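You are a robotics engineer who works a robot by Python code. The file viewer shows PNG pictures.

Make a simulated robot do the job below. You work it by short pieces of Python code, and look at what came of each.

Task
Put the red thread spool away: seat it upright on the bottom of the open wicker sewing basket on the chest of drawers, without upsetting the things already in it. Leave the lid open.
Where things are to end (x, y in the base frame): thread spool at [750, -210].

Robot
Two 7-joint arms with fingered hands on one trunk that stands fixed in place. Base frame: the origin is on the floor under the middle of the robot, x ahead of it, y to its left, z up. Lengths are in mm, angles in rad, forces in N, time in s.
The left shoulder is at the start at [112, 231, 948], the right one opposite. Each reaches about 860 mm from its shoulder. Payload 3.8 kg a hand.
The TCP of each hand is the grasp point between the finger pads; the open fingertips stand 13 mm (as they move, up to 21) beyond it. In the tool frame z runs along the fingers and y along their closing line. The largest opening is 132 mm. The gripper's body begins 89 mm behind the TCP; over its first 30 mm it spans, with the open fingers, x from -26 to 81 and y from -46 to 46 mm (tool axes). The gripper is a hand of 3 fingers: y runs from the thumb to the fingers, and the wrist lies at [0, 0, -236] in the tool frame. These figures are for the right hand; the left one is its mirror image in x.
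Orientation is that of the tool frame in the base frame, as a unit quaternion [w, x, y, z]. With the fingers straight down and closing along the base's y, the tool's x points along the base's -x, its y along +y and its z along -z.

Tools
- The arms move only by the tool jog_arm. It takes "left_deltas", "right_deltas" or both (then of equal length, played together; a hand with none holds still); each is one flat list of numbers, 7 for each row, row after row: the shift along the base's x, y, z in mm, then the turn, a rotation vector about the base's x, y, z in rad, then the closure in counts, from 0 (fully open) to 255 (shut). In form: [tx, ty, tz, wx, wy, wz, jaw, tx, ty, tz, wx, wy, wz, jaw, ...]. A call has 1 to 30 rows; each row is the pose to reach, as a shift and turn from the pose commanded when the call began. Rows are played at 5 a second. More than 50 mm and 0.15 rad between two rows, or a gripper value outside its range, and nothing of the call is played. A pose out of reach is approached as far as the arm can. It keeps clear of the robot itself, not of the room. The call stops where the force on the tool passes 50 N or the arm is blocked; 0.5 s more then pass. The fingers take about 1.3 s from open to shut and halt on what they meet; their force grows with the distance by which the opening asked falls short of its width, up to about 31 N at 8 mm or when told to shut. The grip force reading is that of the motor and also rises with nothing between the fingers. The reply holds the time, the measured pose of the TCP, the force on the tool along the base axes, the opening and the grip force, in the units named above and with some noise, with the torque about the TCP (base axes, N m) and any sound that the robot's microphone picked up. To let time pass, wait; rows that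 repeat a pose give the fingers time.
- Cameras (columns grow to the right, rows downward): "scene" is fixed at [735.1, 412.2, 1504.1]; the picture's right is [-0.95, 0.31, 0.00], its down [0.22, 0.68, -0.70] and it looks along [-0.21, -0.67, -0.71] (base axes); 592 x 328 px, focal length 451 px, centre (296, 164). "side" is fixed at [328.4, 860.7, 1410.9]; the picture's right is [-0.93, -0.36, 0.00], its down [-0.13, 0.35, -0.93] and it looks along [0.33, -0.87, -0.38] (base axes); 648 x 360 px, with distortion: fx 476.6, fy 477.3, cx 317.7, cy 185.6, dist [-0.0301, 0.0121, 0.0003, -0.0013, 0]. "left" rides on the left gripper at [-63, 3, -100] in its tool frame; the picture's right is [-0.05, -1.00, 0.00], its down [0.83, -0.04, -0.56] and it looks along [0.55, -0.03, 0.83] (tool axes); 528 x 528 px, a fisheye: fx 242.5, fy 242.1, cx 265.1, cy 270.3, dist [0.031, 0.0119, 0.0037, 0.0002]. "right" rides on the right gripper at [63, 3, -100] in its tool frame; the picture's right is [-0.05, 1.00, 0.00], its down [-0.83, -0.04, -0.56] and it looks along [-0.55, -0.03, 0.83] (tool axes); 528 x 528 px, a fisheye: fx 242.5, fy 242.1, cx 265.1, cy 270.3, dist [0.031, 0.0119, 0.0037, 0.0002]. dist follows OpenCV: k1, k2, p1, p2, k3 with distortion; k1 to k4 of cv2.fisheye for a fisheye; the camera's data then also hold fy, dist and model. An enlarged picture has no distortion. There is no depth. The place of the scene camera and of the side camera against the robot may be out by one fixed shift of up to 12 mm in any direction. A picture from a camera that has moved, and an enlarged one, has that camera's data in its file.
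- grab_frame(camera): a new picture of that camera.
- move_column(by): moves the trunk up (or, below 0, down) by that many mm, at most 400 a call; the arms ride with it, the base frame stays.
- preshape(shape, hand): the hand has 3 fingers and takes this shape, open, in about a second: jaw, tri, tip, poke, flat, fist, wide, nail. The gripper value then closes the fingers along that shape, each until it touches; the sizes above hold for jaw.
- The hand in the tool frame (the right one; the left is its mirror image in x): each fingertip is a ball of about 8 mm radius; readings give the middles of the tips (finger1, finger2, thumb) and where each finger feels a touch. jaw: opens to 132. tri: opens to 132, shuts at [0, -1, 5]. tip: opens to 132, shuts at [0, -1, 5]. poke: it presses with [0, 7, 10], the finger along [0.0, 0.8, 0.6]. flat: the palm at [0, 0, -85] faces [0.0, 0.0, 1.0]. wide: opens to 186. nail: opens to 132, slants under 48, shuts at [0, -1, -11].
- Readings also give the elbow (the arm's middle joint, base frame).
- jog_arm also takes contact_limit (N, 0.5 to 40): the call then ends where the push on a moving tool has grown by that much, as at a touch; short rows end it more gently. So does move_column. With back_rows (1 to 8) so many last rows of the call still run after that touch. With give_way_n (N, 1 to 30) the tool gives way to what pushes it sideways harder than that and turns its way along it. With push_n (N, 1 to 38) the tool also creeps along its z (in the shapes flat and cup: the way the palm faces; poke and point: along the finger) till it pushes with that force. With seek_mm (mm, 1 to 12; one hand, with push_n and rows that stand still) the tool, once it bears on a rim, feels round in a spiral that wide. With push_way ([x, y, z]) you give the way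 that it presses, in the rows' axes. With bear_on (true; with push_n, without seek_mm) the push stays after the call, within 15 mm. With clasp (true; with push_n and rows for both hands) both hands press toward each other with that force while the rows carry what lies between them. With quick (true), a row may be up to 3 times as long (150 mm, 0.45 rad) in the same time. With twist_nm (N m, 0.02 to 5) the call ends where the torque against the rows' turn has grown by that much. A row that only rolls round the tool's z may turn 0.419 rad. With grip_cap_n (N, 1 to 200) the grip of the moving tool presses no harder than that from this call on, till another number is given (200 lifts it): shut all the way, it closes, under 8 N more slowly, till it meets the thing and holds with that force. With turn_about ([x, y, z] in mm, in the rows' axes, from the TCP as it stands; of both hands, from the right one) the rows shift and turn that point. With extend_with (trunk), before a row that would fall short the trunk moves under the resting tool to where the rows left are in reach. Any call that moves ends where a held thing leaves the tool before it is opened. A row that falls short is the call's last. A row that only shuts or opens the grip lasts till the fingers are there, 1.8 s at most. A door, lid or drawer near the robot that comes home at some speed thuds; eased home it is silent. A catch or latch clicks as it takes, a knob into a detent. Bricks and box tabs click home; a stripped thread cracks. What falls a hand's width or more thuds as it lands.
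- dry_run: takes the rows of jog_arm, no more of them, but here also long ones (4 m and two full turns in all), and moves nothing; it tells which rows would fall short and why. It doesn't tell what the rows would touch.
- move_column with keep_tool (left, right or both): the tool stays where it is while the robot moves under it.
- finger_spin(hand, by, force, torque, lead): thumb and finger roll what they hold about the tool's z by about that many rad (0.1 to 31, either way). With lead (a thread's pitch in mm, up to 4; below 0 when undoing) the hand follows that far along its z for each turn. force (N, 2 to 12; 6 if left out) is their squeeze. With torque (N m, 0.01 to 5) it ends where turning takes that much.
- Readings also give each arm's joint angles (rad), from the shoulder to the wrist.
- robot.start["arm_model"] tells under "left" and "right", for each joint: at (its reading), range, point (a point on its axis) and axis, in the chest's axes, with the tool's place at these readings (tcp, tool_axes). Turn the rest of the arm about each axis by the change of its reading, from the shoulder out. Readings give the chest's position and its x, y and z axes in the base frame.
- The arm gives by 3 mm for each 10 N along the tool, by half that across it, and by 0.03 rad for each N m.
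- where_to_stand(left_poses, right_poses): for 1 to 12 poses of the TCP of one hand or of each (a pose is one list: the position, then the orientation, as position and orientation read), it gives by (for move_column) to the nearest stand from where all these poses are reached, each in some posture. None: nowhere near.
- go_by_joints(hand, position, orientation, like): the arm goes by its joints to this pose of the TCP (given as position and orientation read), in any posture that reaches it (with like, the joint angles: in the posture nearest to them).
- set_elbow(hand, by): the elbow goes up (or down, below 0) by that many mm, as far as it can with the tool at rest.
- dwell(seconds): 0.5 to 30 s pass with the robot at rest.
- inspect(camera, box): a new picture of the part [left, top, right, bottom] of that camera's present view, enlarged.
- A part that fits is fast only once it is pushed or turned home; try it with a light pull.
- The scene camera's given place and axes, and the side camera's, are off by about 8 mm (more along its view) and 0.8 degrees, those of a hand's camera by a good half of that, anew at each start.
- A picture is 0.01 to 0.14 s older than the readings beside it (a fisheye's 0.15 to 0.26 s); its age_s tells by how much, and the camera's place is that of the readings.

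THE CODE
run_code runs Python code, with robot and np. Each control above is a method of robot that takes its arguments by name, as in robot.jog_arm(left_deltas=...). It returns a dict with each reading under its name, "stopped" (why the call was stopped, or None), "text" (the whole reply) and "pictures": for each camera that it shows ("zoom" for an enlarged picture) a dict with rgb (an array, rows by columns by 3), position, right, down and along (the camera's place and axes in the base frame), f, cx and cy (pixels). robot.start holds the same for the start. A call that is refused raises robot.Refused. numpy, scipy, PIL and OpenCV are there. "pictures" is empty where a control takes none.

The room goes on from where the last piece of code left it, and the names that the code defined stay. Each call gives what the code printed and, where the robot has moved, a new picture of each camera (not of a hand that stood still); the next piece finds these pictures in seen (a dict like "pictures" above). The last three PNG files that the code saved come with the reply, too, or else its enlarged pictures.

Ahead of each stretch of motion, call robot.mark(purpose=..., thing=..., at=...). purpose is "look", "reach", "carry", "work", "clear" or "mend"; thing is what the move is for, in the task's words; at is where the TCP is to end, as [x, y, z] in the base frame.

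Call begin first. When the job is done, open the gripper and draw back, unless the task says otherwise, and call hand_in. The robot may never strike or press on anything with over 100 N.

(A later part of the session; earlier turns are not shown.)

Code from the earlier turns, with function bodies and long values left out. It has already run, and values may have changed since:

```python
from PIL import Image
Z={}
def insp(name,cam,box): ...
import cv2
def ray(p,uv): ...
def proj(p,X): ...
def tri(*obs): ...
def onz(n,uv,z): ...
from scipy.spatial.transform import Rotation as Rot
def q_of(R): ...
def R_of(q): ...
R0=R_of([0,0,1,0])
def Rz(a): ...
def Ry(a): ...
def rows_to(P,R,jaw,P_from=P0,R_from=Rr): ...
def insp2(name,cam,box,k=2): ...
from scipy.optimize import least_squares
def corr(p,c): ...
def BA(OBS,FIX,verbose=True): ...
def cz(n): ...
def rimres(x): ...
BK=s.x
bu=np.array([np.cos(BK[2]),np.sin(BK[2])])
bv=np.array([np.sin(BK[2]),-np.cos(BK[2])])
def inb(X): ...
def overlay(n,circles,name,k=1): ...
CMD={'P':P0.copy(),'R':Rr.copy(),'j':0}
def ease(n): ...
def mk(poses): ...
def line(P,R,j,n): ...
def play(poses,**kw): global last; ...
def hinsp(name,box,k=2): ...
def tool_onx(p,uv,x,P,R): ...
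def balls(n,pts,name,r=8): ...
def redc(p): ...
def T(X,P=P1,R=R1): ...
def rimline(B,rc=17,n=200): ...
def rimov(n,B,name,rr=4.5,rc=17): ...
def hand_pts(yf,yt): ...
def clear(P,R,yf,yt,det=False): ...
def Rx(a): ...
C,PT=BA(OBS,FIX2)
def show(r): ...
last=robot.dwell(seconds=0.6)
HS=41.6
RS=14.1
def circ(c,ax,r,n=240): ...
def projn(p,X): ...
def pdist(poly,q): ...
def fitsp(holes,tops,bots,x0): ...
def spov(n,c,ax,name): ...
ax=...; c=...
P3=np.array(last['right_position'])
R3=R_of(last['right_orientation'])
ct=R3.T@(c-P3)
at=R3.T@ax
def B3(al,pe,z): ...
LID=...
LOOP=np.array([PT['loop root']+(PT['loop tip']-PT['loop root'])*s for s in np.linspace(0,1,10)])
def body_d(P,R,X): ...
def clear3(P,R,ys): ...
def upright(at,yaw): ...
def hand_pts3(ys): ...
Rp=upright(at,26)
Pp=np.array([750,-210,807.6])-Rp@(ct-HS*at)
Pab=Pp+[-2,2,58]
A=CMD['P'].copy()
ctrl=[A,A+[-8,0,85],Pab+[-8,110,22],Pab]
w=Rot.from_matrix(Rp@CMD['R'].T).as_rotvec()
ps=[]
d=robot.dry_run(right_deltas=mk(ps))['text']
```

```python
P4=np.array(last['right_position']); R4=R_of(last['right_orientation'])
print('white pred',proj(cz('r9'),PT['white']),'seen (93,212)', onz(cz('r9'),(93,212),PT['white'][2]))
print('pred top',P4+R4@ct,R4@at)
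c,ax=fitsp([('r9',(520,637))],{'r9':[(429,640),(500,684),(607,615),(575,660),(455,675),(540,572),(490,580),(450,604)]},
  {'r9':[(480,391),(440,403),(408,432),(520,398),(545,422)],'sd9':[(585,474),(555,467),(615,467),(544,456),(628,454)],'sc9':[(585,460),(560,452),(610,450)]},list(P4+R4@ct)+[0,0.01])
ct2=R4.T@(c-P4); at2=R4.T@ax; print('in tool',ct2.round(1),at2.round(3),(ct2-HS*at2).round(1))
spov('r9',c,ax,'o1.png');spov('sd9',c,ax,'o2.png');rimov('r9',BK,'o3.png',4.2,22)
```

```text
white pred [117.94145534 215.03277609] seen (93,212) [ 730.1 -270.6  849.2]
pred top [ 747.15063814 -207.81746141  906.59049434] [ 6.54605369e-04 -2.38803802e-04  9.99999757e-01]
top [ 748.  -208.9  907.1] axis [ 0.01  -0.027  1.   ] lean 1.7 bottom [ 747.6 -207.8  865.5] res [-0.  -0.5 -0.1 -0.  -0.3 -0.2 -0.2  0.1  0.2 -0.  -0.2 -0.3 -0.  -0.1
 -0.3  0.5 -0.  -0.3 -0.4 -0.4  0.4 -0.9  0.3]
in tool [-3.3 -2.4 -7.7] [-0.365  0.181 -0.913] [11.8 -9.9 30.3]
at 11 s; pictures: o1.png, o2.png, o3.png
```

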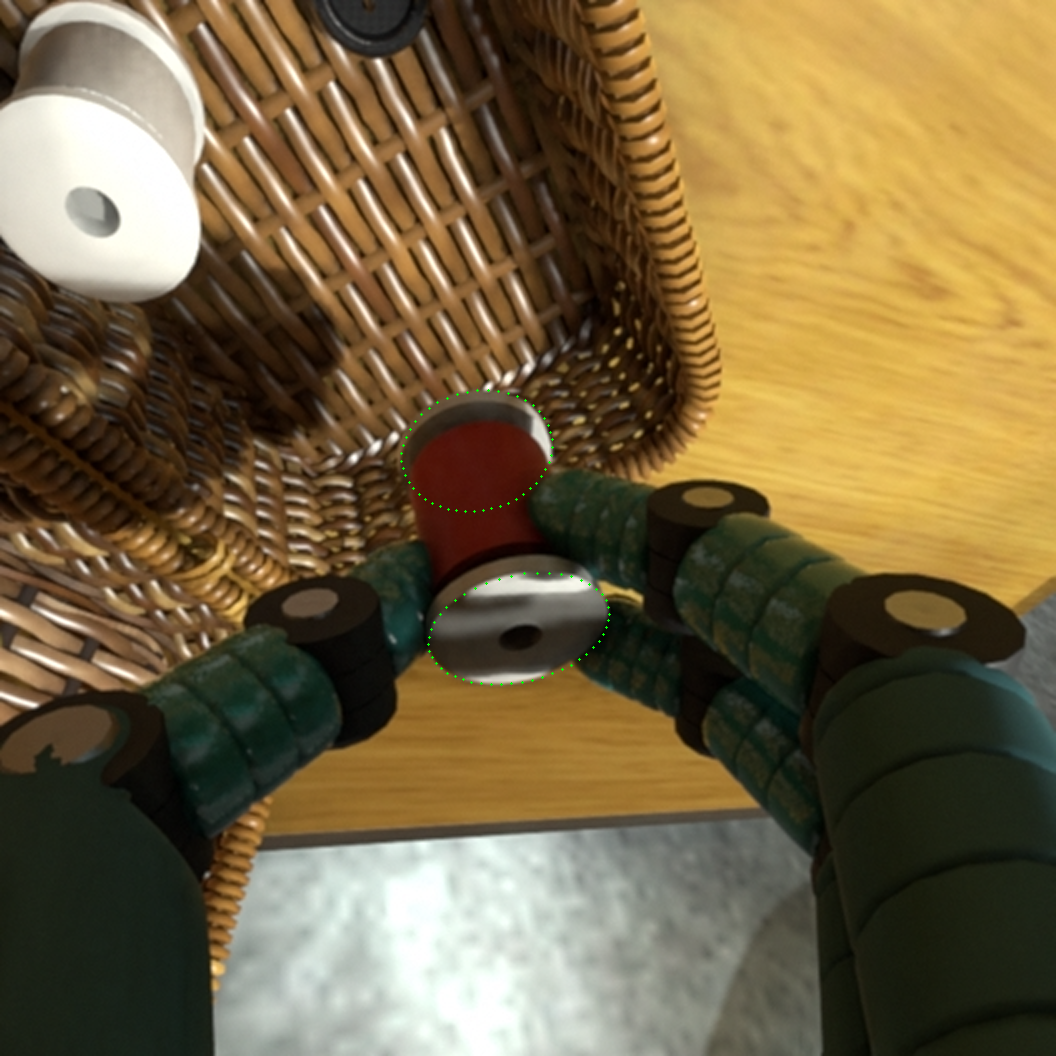

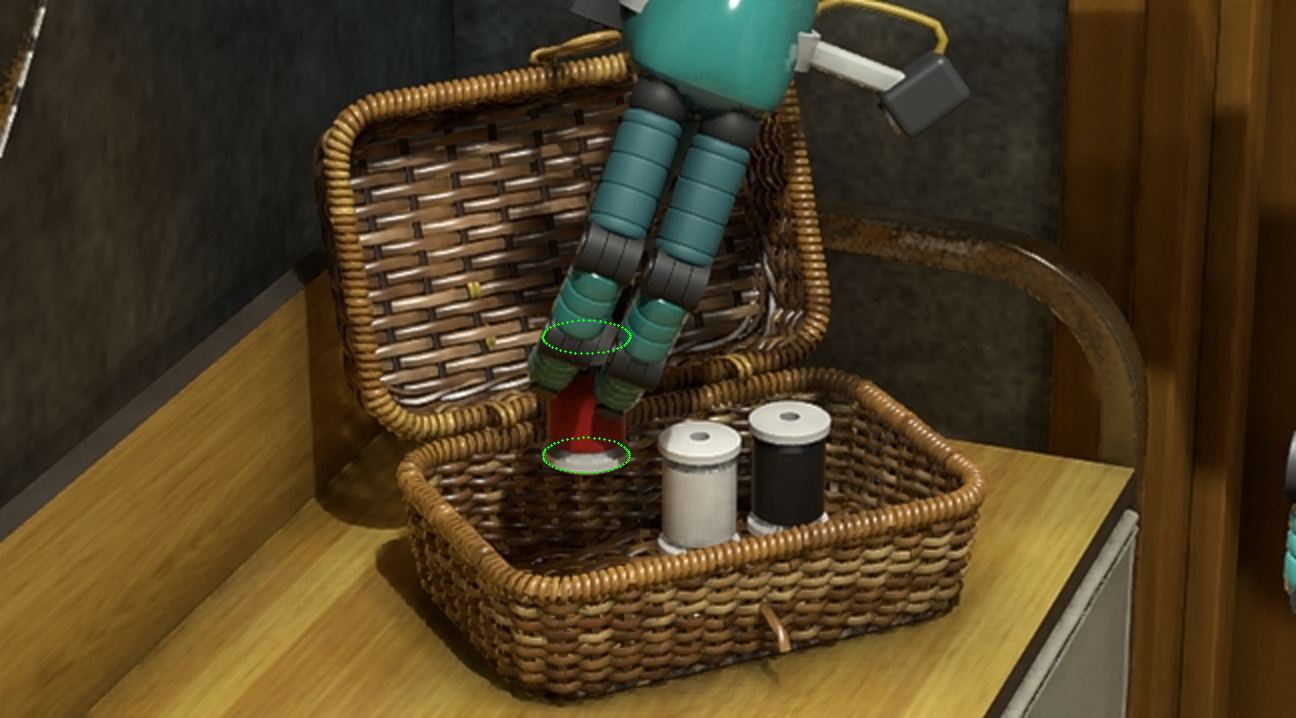

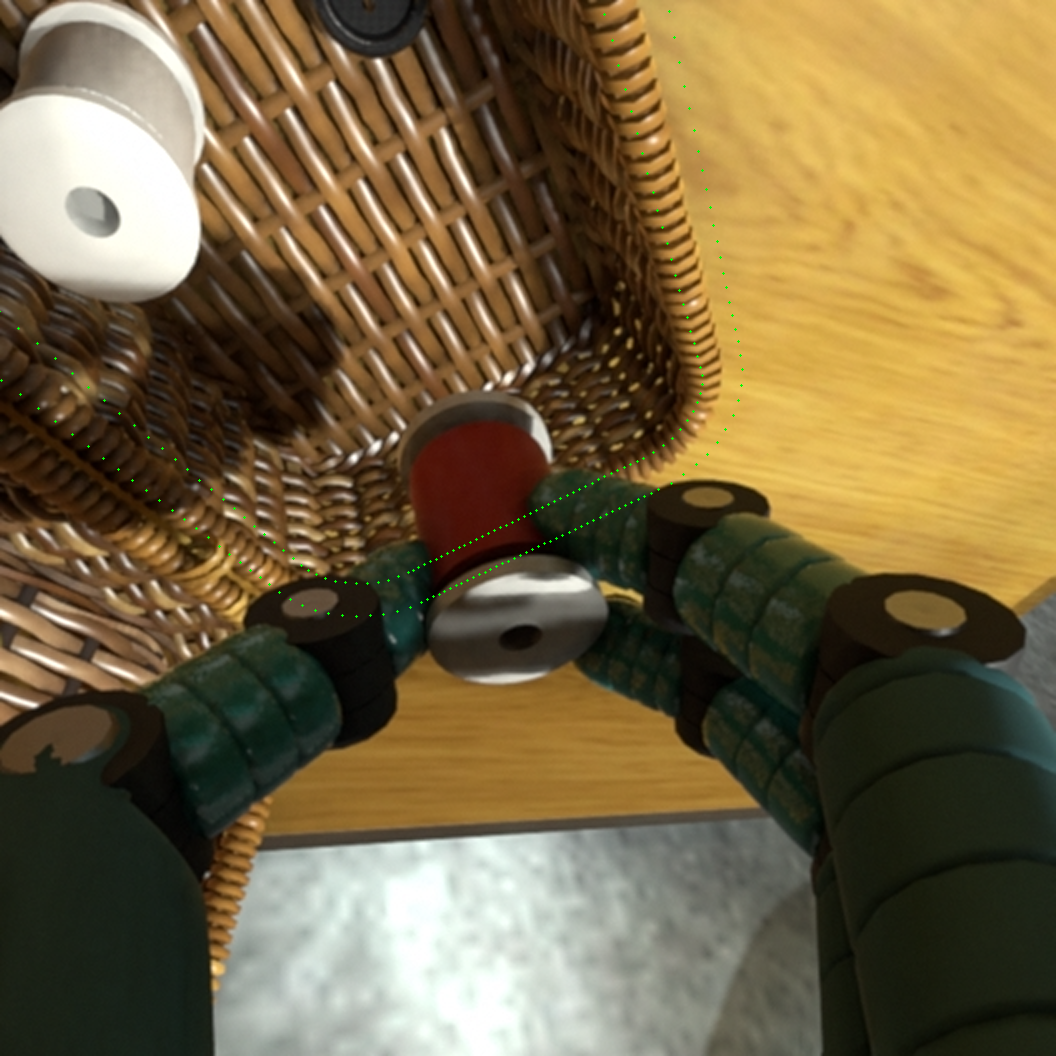

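```python
atm=(at+at2)/np.linalg.norm(at+at2); bt=((ct-HS*at)+(ct2-HS*at2))/2
Rp=upright(atm,26); Pp=np.array([750,-210,807.6])-Rp@bt+[0.5,-0.3,0]
print(Pp,clear3(Pp,Rp,(8,14,21)))
A=CMD['P'].copy(); w=Rot.from_matrix(Rp@CMD['R'].T).as_rotvec(); ps=[]
for s in (0.15,0.35,0.55,0.75,0.9,1.0):
    u=min(1,s*1.8); P=A+(Pp-A)*u; P[2]=A[2]+(Pp[2]+5-A[2])*s
    ps.append((P,Rot.from_rotvec(w*u).as_matrix()@CMD['R'],255))
for dz in (3,2,1,0,-1,-2,-3): ps.append((Pp+[0,0,dz],Rp,255))
print([min(clear3(p[0],p[1],(8,14,21))) for p in ps])
d=robot.dry_run(right_deltas=mk(ps))['text']; print(d)
if d.startswith('every'):
    r=play(ps,contact_limit=2.0)
    insp2('sc10','scene',[140,115,255,220]);insp2('sd10','side',[280,180,365,248]);hinsp('r10',[130,110,400,380]);
```

```text
[ 748.98209152 -207.42128704  841.71921478] [10.2, 13.3, 8.6, 11.5, 9.5, 20.5, 45.0]
[15.6, 13.9, 12.8, 13.0, 14.5, 11.8, 10.5, 9.9, 9.3, 8.6, 8.0, 7.3, 6.7]
every row is in reach
right fingertips at the last pose, as now bent (base frame): [[736.0, -203.0, 831.0], [754.0, -190.0, 842.0], [758.0, -224.0, 831.0]]
t: 14.8
right_position: [748.9, -208.0, 841.3]
right_orientation: [0.163, -0.2, 0.957, 0.136]
right_wrist_force: [0.6, 0.4, 1.2]
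right_moment: [-0.03, -0.03, 0.01]
right_width: 13.7
right_grip_force: 6.1
right_shape: jaw
right_fingertips: [[11.3, 6.6, 5.2], [-12.0, 12.7, 4.7], [0.4, -18.6, 4.5]]
right_touch: [[8.4, 2.7, 4.0], [-7.3, 9.7, 1.9], [0.4, -12.5, 3.4]]
right_joint angles: [2.19, 0.998, -1.121, 0.878, 1.723, -1.459, -1.59]
right_elbow: [408.6, -361.5, 981.1]
right joints allow a turn about the tool's z of: [4.538, -1.396]
trunk travel left (down, up): [-226.0, 256.0]
chest position: [68.4, 0.8, 932.6]
chest axes: [[0.802, 0.0, -0.5973], [0.0, 1.0, 0.0], [0.5973, 0.0, 0.802]]
stopped in row 13 (right hand): the force on the tool changed by as much as was asked; the commanded pose now lies on the row's line, as far along as the tool got
at 15 s; pictures: scene, right, side, sc10.png, sd10.png, r10.png
```

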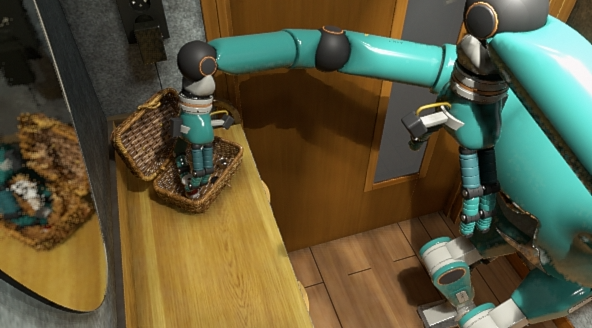

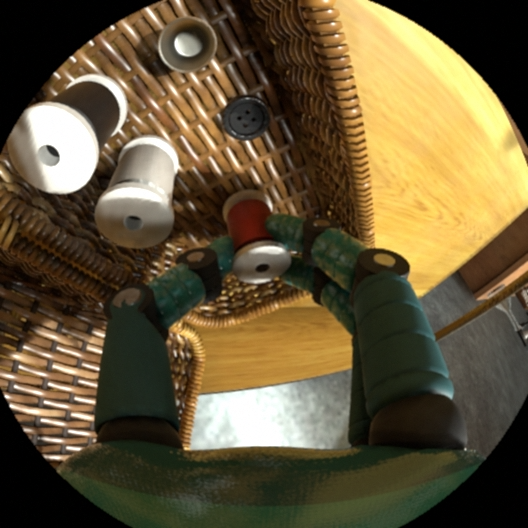

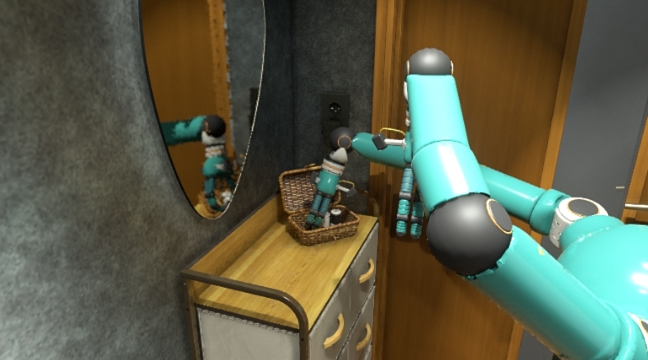

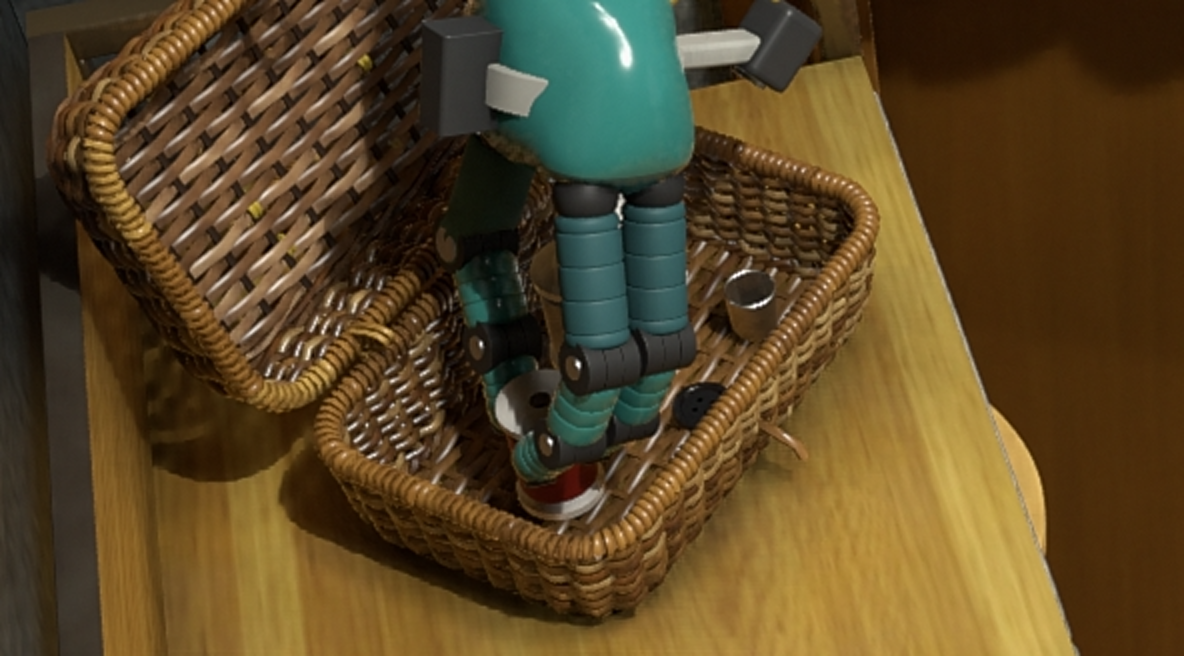

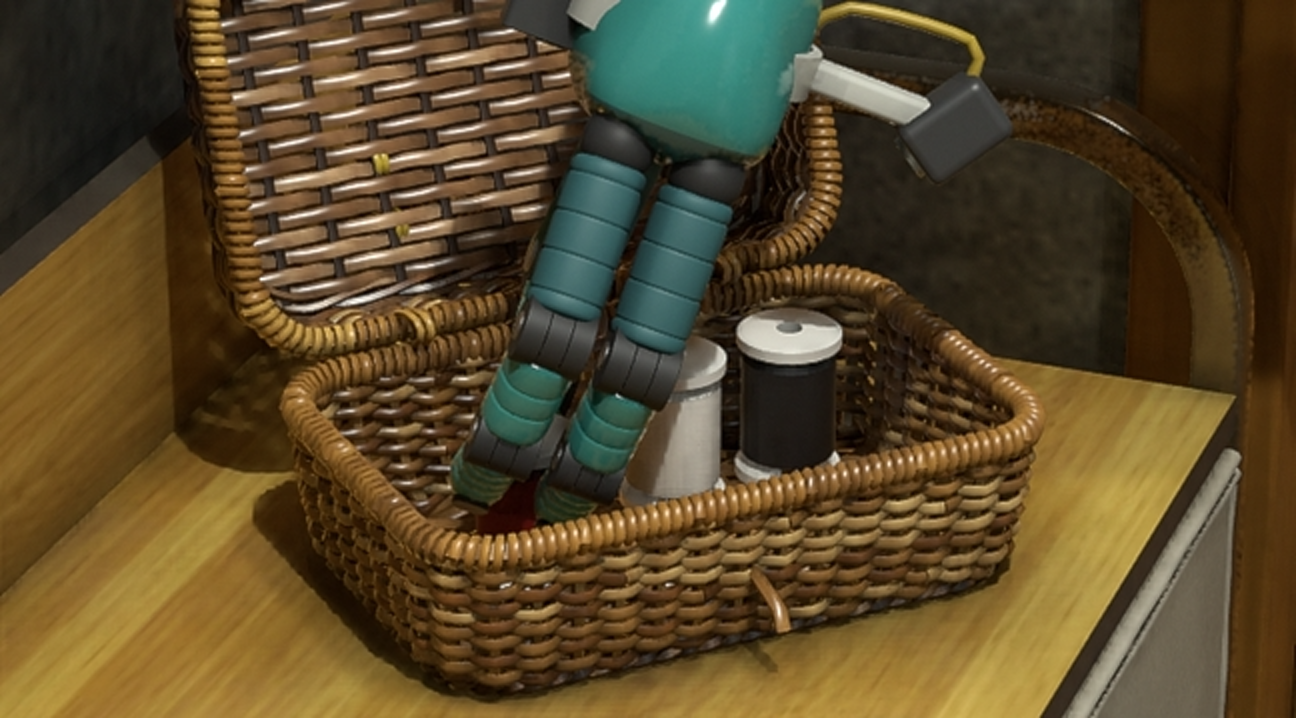

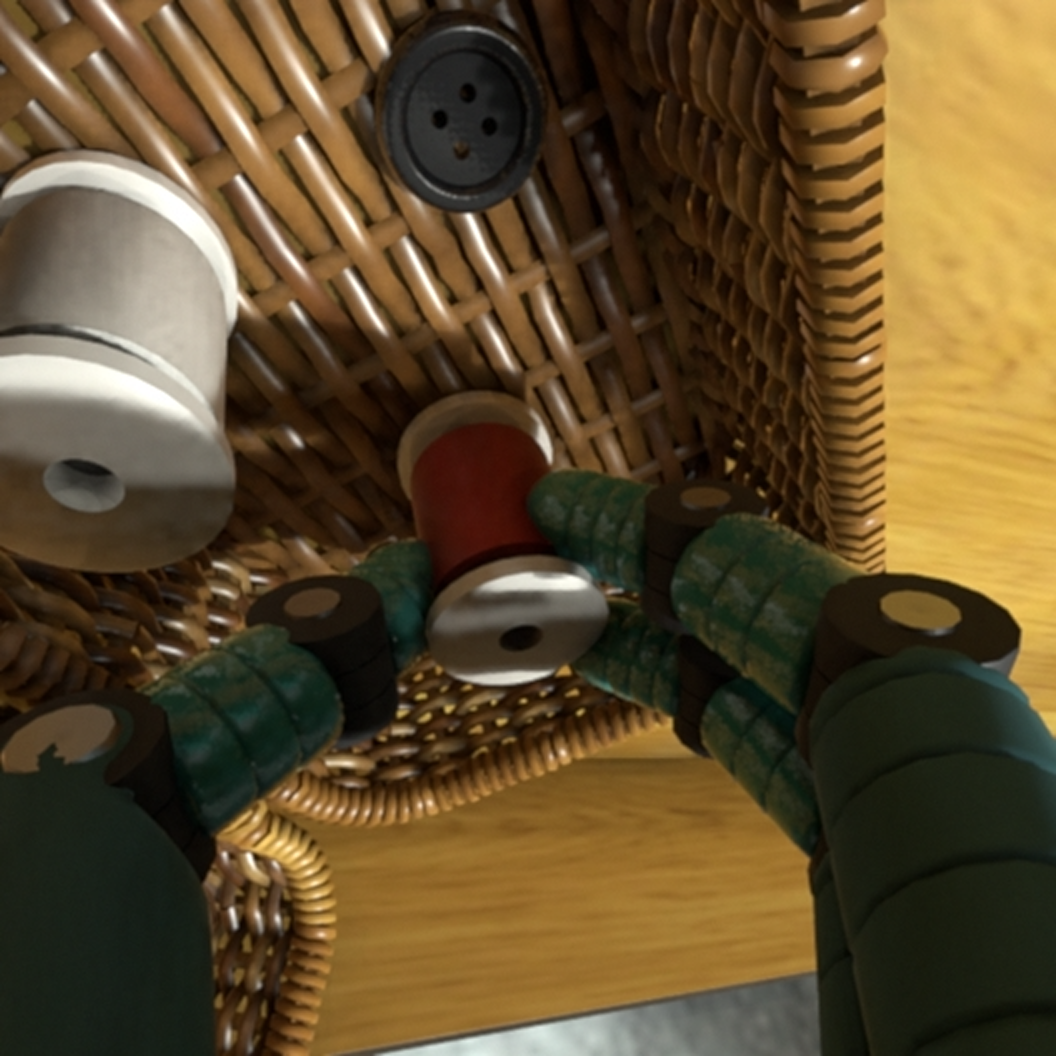

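```python
P5=np.array(last['right_position']); R5=R_of(last['right_orientation'])
spb=P5+R5@bt; print('spool bottom',spb.round(1),'axis',(R5@atm).round(3))
def spool_gap(P,R,ys):
    H=hand_pts3(ys); X=P+H[:,:3]@R.T
    d=np.hypot(np.maximum(np.hypot(*(X[:,:2]-spb[:2]).T)-RS,0),np.maximum(X[:,2]-spb[2]-HS,0))-H[:,3]
    return [round(float(d[i*30:i*30+30].min()),1) for i in range(3)]
def ys_of(j): w=132*(1-j/255); return (w/2+8,w/2+8,w/2+9.3)
h=-R5[:,1].copy(); h[2]=0; h/=np.linalg.norm(h)
print('held',spool_gap(P5,R5,(8,13,20)))
for j,sh,up in ((205,0,0),(200,0,0),(197,2.5,2),(195,3.5,8),(195,3.5,16),(195,3.5,25),(195,3.5,40)):
    P=P5+h*sh+[0,0,up]; print(j,sh,up,clear3(P,R5,ys_of(j)),spool_gap(P,R5,ys_of(j)))
```

```text
spool bottom [ 750.4 -210.9  807.2] axis [-0.001 -0.001  1.   ]
held [-6.2, -1.6, -6.4]
205 0 0 [1.2, 11.3, 7.5, 11.0, 8.7, 20.7, 44.3] [5.1, 5.0, -4.2]
200 0 0 [0.5, 10.9, 6.9, 11.0, 8.5, 20.7, 44.3] [6.3, 6.1, -2.9]
197 2.5 2 [3.1, 11.5, 5.8, 12.0, 7.7, 17.8, 45.8] [4.7, 4.5, 0.4]
195 3.5 8 [7.6, 12.7, 8.1, 14.3, 10.2, 13.6, 51.3] [4.2, 5.1, 1.9]
195 3.5 16 [13.1, 16.0, 12.8, 17.9, 14.7, 10.5, 59.0] [4.9, 9.7, 1.9]
195 3.5 25 [19.0, 21.7, 18.9, 23.0, 19.9, 9.5, 67.6] [10.0, 17.1, 5.5]
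195 3.5 40 [29.0, 33.5, 29.5, 32.8, 30.0, 9.7, 82.2] [22.7, 30.9, 18.2]
at 15 s; pictures: none, as the robot has not moved
```

```python
CMD['P']=P5.copy(); CMD['R']=Rp
Pend=np.array([655,-185,950.])
ps=[(P5,Rp,205),(P5+h*2.8+[0,0,1.5],Rp,197),(P5+h*4.3+[0,0,7],Rp,194),(P5+h*4.3+[0,0,17],Rp,194),(P5+h*3+[-1,0,32],Rp,194),
    (P5+[-8,2,50],Rp,190),(P5+[-24,7,69],Rp,160),(P5+[-46,13,86],Rp,115),(P5+[-69,19,99],Rp,70),(P5+[-87,22,106],Rp,30),(Pend,Rp,0)]
def ys_of(j): w=132*(1-j/255); return (w/2+8,w/2+8,w/2+9.3)
for P,R,j in ps: print(P.round(),j,min(clear3(P,R,ys_of(j))),spool_gap(P,R,ys_of(j)))
d=robot.dry_run(right_deltas=mk(ps))['text']; print(d)
if d.startswith('every'):
    robot.mark(purpose='clear',thing='red thread spool',at=Pend.tolist())
    r=play(ps)
    insp2('sc11','scene',[110,85,250,220]);insp2('sd11','side',[272,160,365,248]);hinsp('r11',[80,120,360,400]);
```

```text
[ 749. -208.  841.] 205 1.2 [5.1, 5.0, -4.2]
[ 750. -211.  843.] 197 3.0 [4.4, 4.3, 0.7]
[ 751. -212.  848.] 194 6.8 [3.7, 4.3, 2.9]
[ 751. -212.  858.] 194 9.5 [4.8, 10.2, 3.0]
[ 749. -211.  873.] 194 10.5 [16.4, 23.7, 10.6]
[ 741. -206.  891.] 190 20.6 [37.3, 43.0, 26.1]
[ 725. -201.  910.] 160 37.0 [67.1, 69.7, 44.0]
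[ 703. -195.  927.] 115 48.9 [102.4, 102.1, 61.6]
[ 680. -189.  940.] 70 69.1 [136.5, 134.2, 78.1]
[ 662. -186.  947.] 30 78.2 [157.8, 154.3, 89.9]
[ 655. -185.  950.] 0 79.5 [164.5, 160.5, 94.3]
every row is in reach
right fingertips at the last pose, as now bent (base frame): [[643.0, -181.0, 942.0], [661.0, -167.0, 952.0], [664.0, -200.0, 943.0]]
t: 18.3
right_position: [653.9, -184.7, 950.1]
right_orientation: [0.164, -0.2, 0.956, 0.136]
right_wrist_force: [-0.2, -0.4, -0.3]
right_moment: [-0.02, -0.01, 0.02]
right_width: 113.2
right_grip_force: 0.0
right_shape: jaw
right_fingertips: [[11.9, 66.6, 5.7], [-11.8, 67.6, 5.7], [-0.1, -70.2, 5.8]]
right_joint angles: [2.33, 1.192, -1.063, 1.3, 1.796, -1.621, -1.26]
right_elbow: [373.6, -408.5, 1024.4]
right joints allow a turn about the tool's z of: [4.363, -1.745]
trunk travel left (down, up): [-226.0, 256.0]
chest position: [69.5, -0.2, 929.1]
chest axes: [[0.8009, 0.0, -0.5988], [0.0, 1.0, 0.0], [0.5988, 0.0, 0.8009]]
at 18 s; pictures: scene, right, side, sc11.png, sd11.png, r11.png
```

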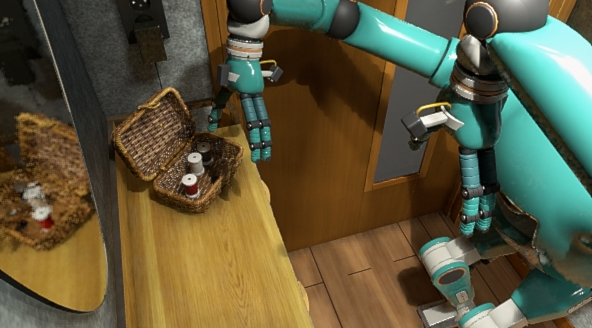

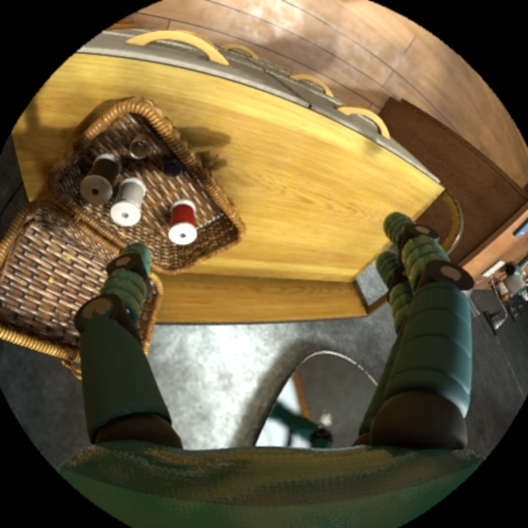

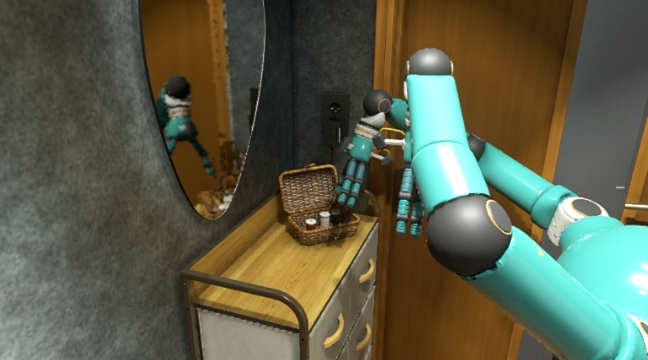

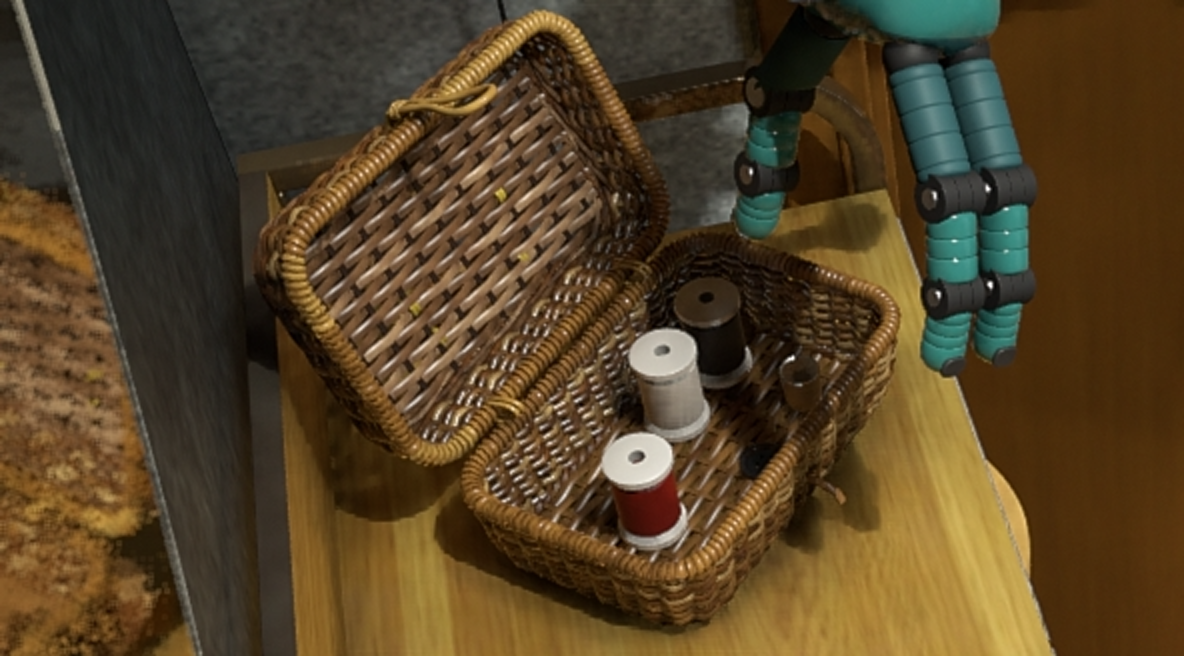

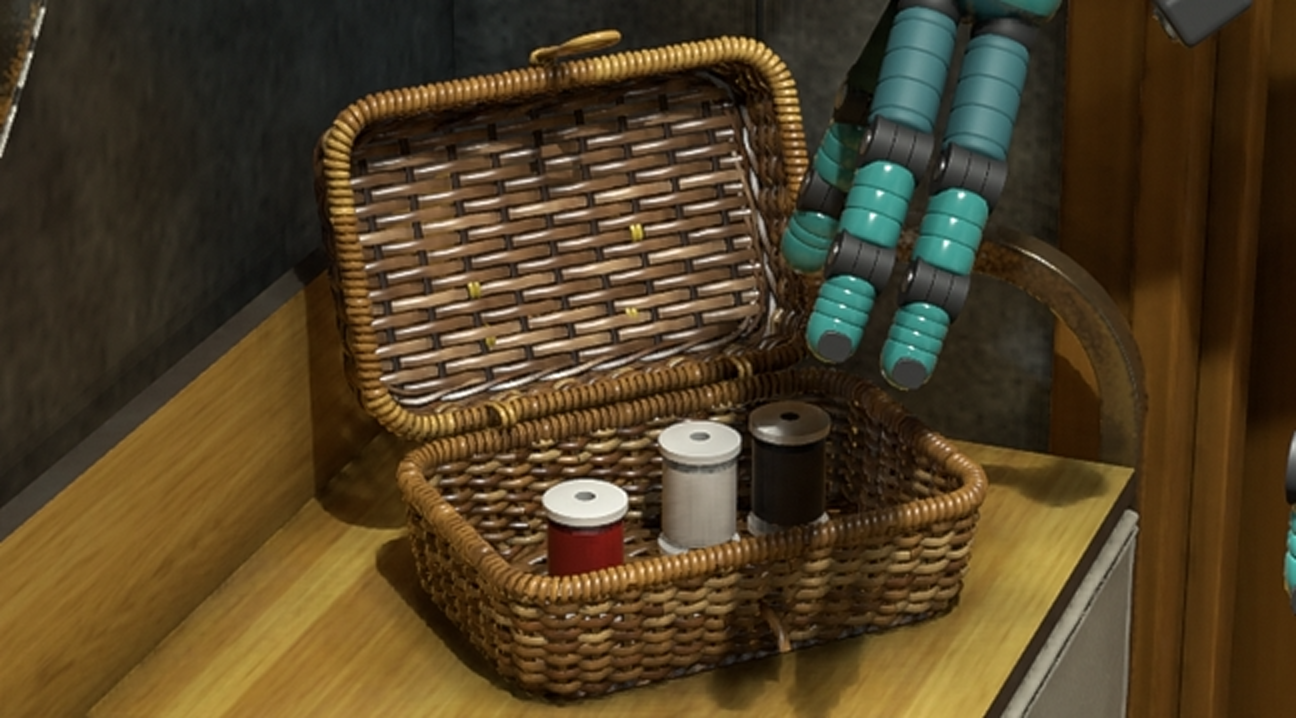

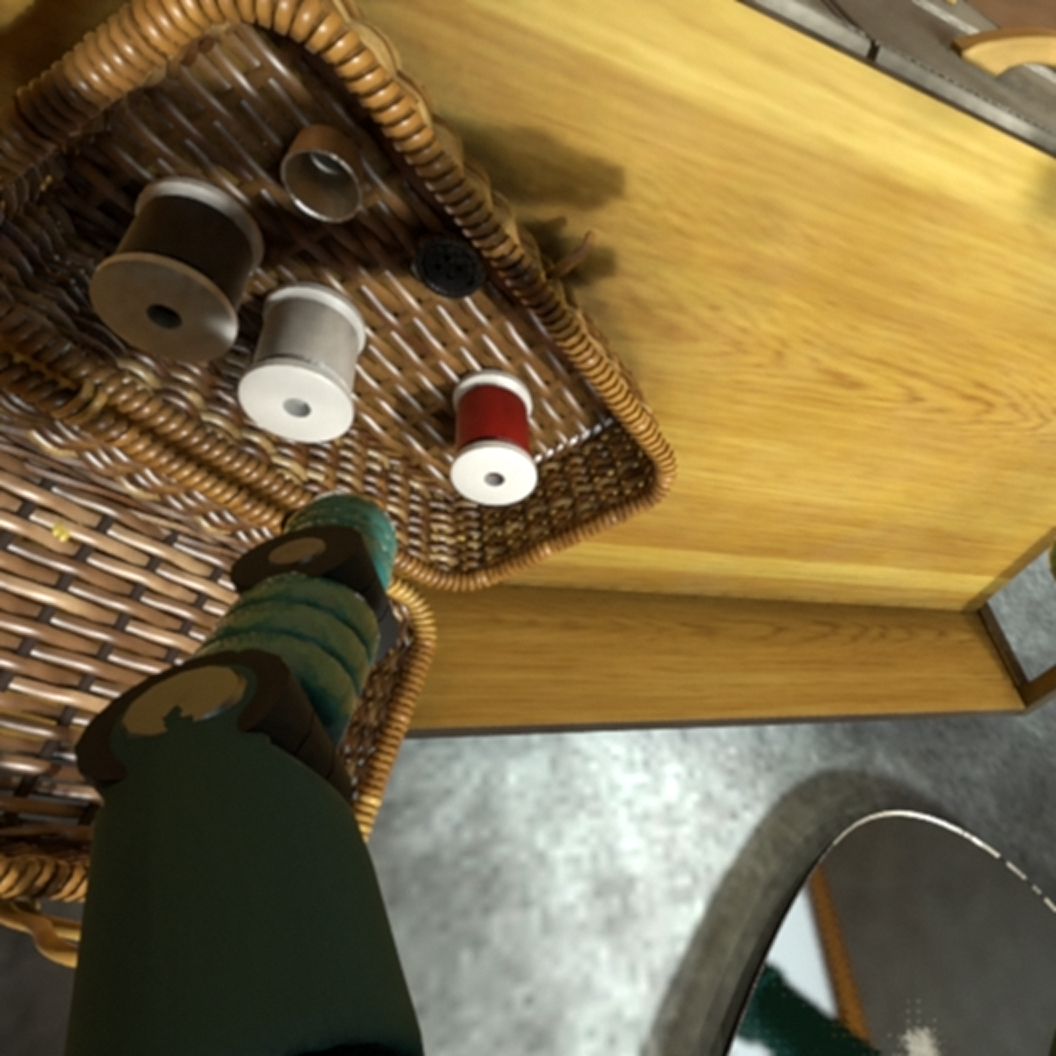

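```python
print('red',tri((cz('sc11'),(637,456)),(cz('sd11'),(585,496))),tri((cz('sc11'),(637,456)),(cz('sd11'),(585,496)),(cz('r11'),(494,479))))
print('white',tri((cz('sc11'),(662,350)),(cz('sd11'),(700,436))),PT['white'].round(1))
print('black',tri((cz('sc11'),(706,297)),(cz('sd11'),(790,416))),PT['black'].round(1))
```

```text
red (array([ 748.8, -210.8,  849.1]), [0.2, 0.2]) (array([ 749.2, -211.9,  848.5]), [0.6, 0.3, 0.6])
white (array([ 729.6, -267.8,  849. ]), [0.1, 0.1]) [ 729.5 -267.5  849.2]
black (array([ 706.4, -294.3,  849. ]), [0.0, 0.0]) [ 706.3 -293.9  849.2]
at 18 s; pictures: none, as the robot has not moved
```

Request:
hand_in()

```text
Handed in.
```

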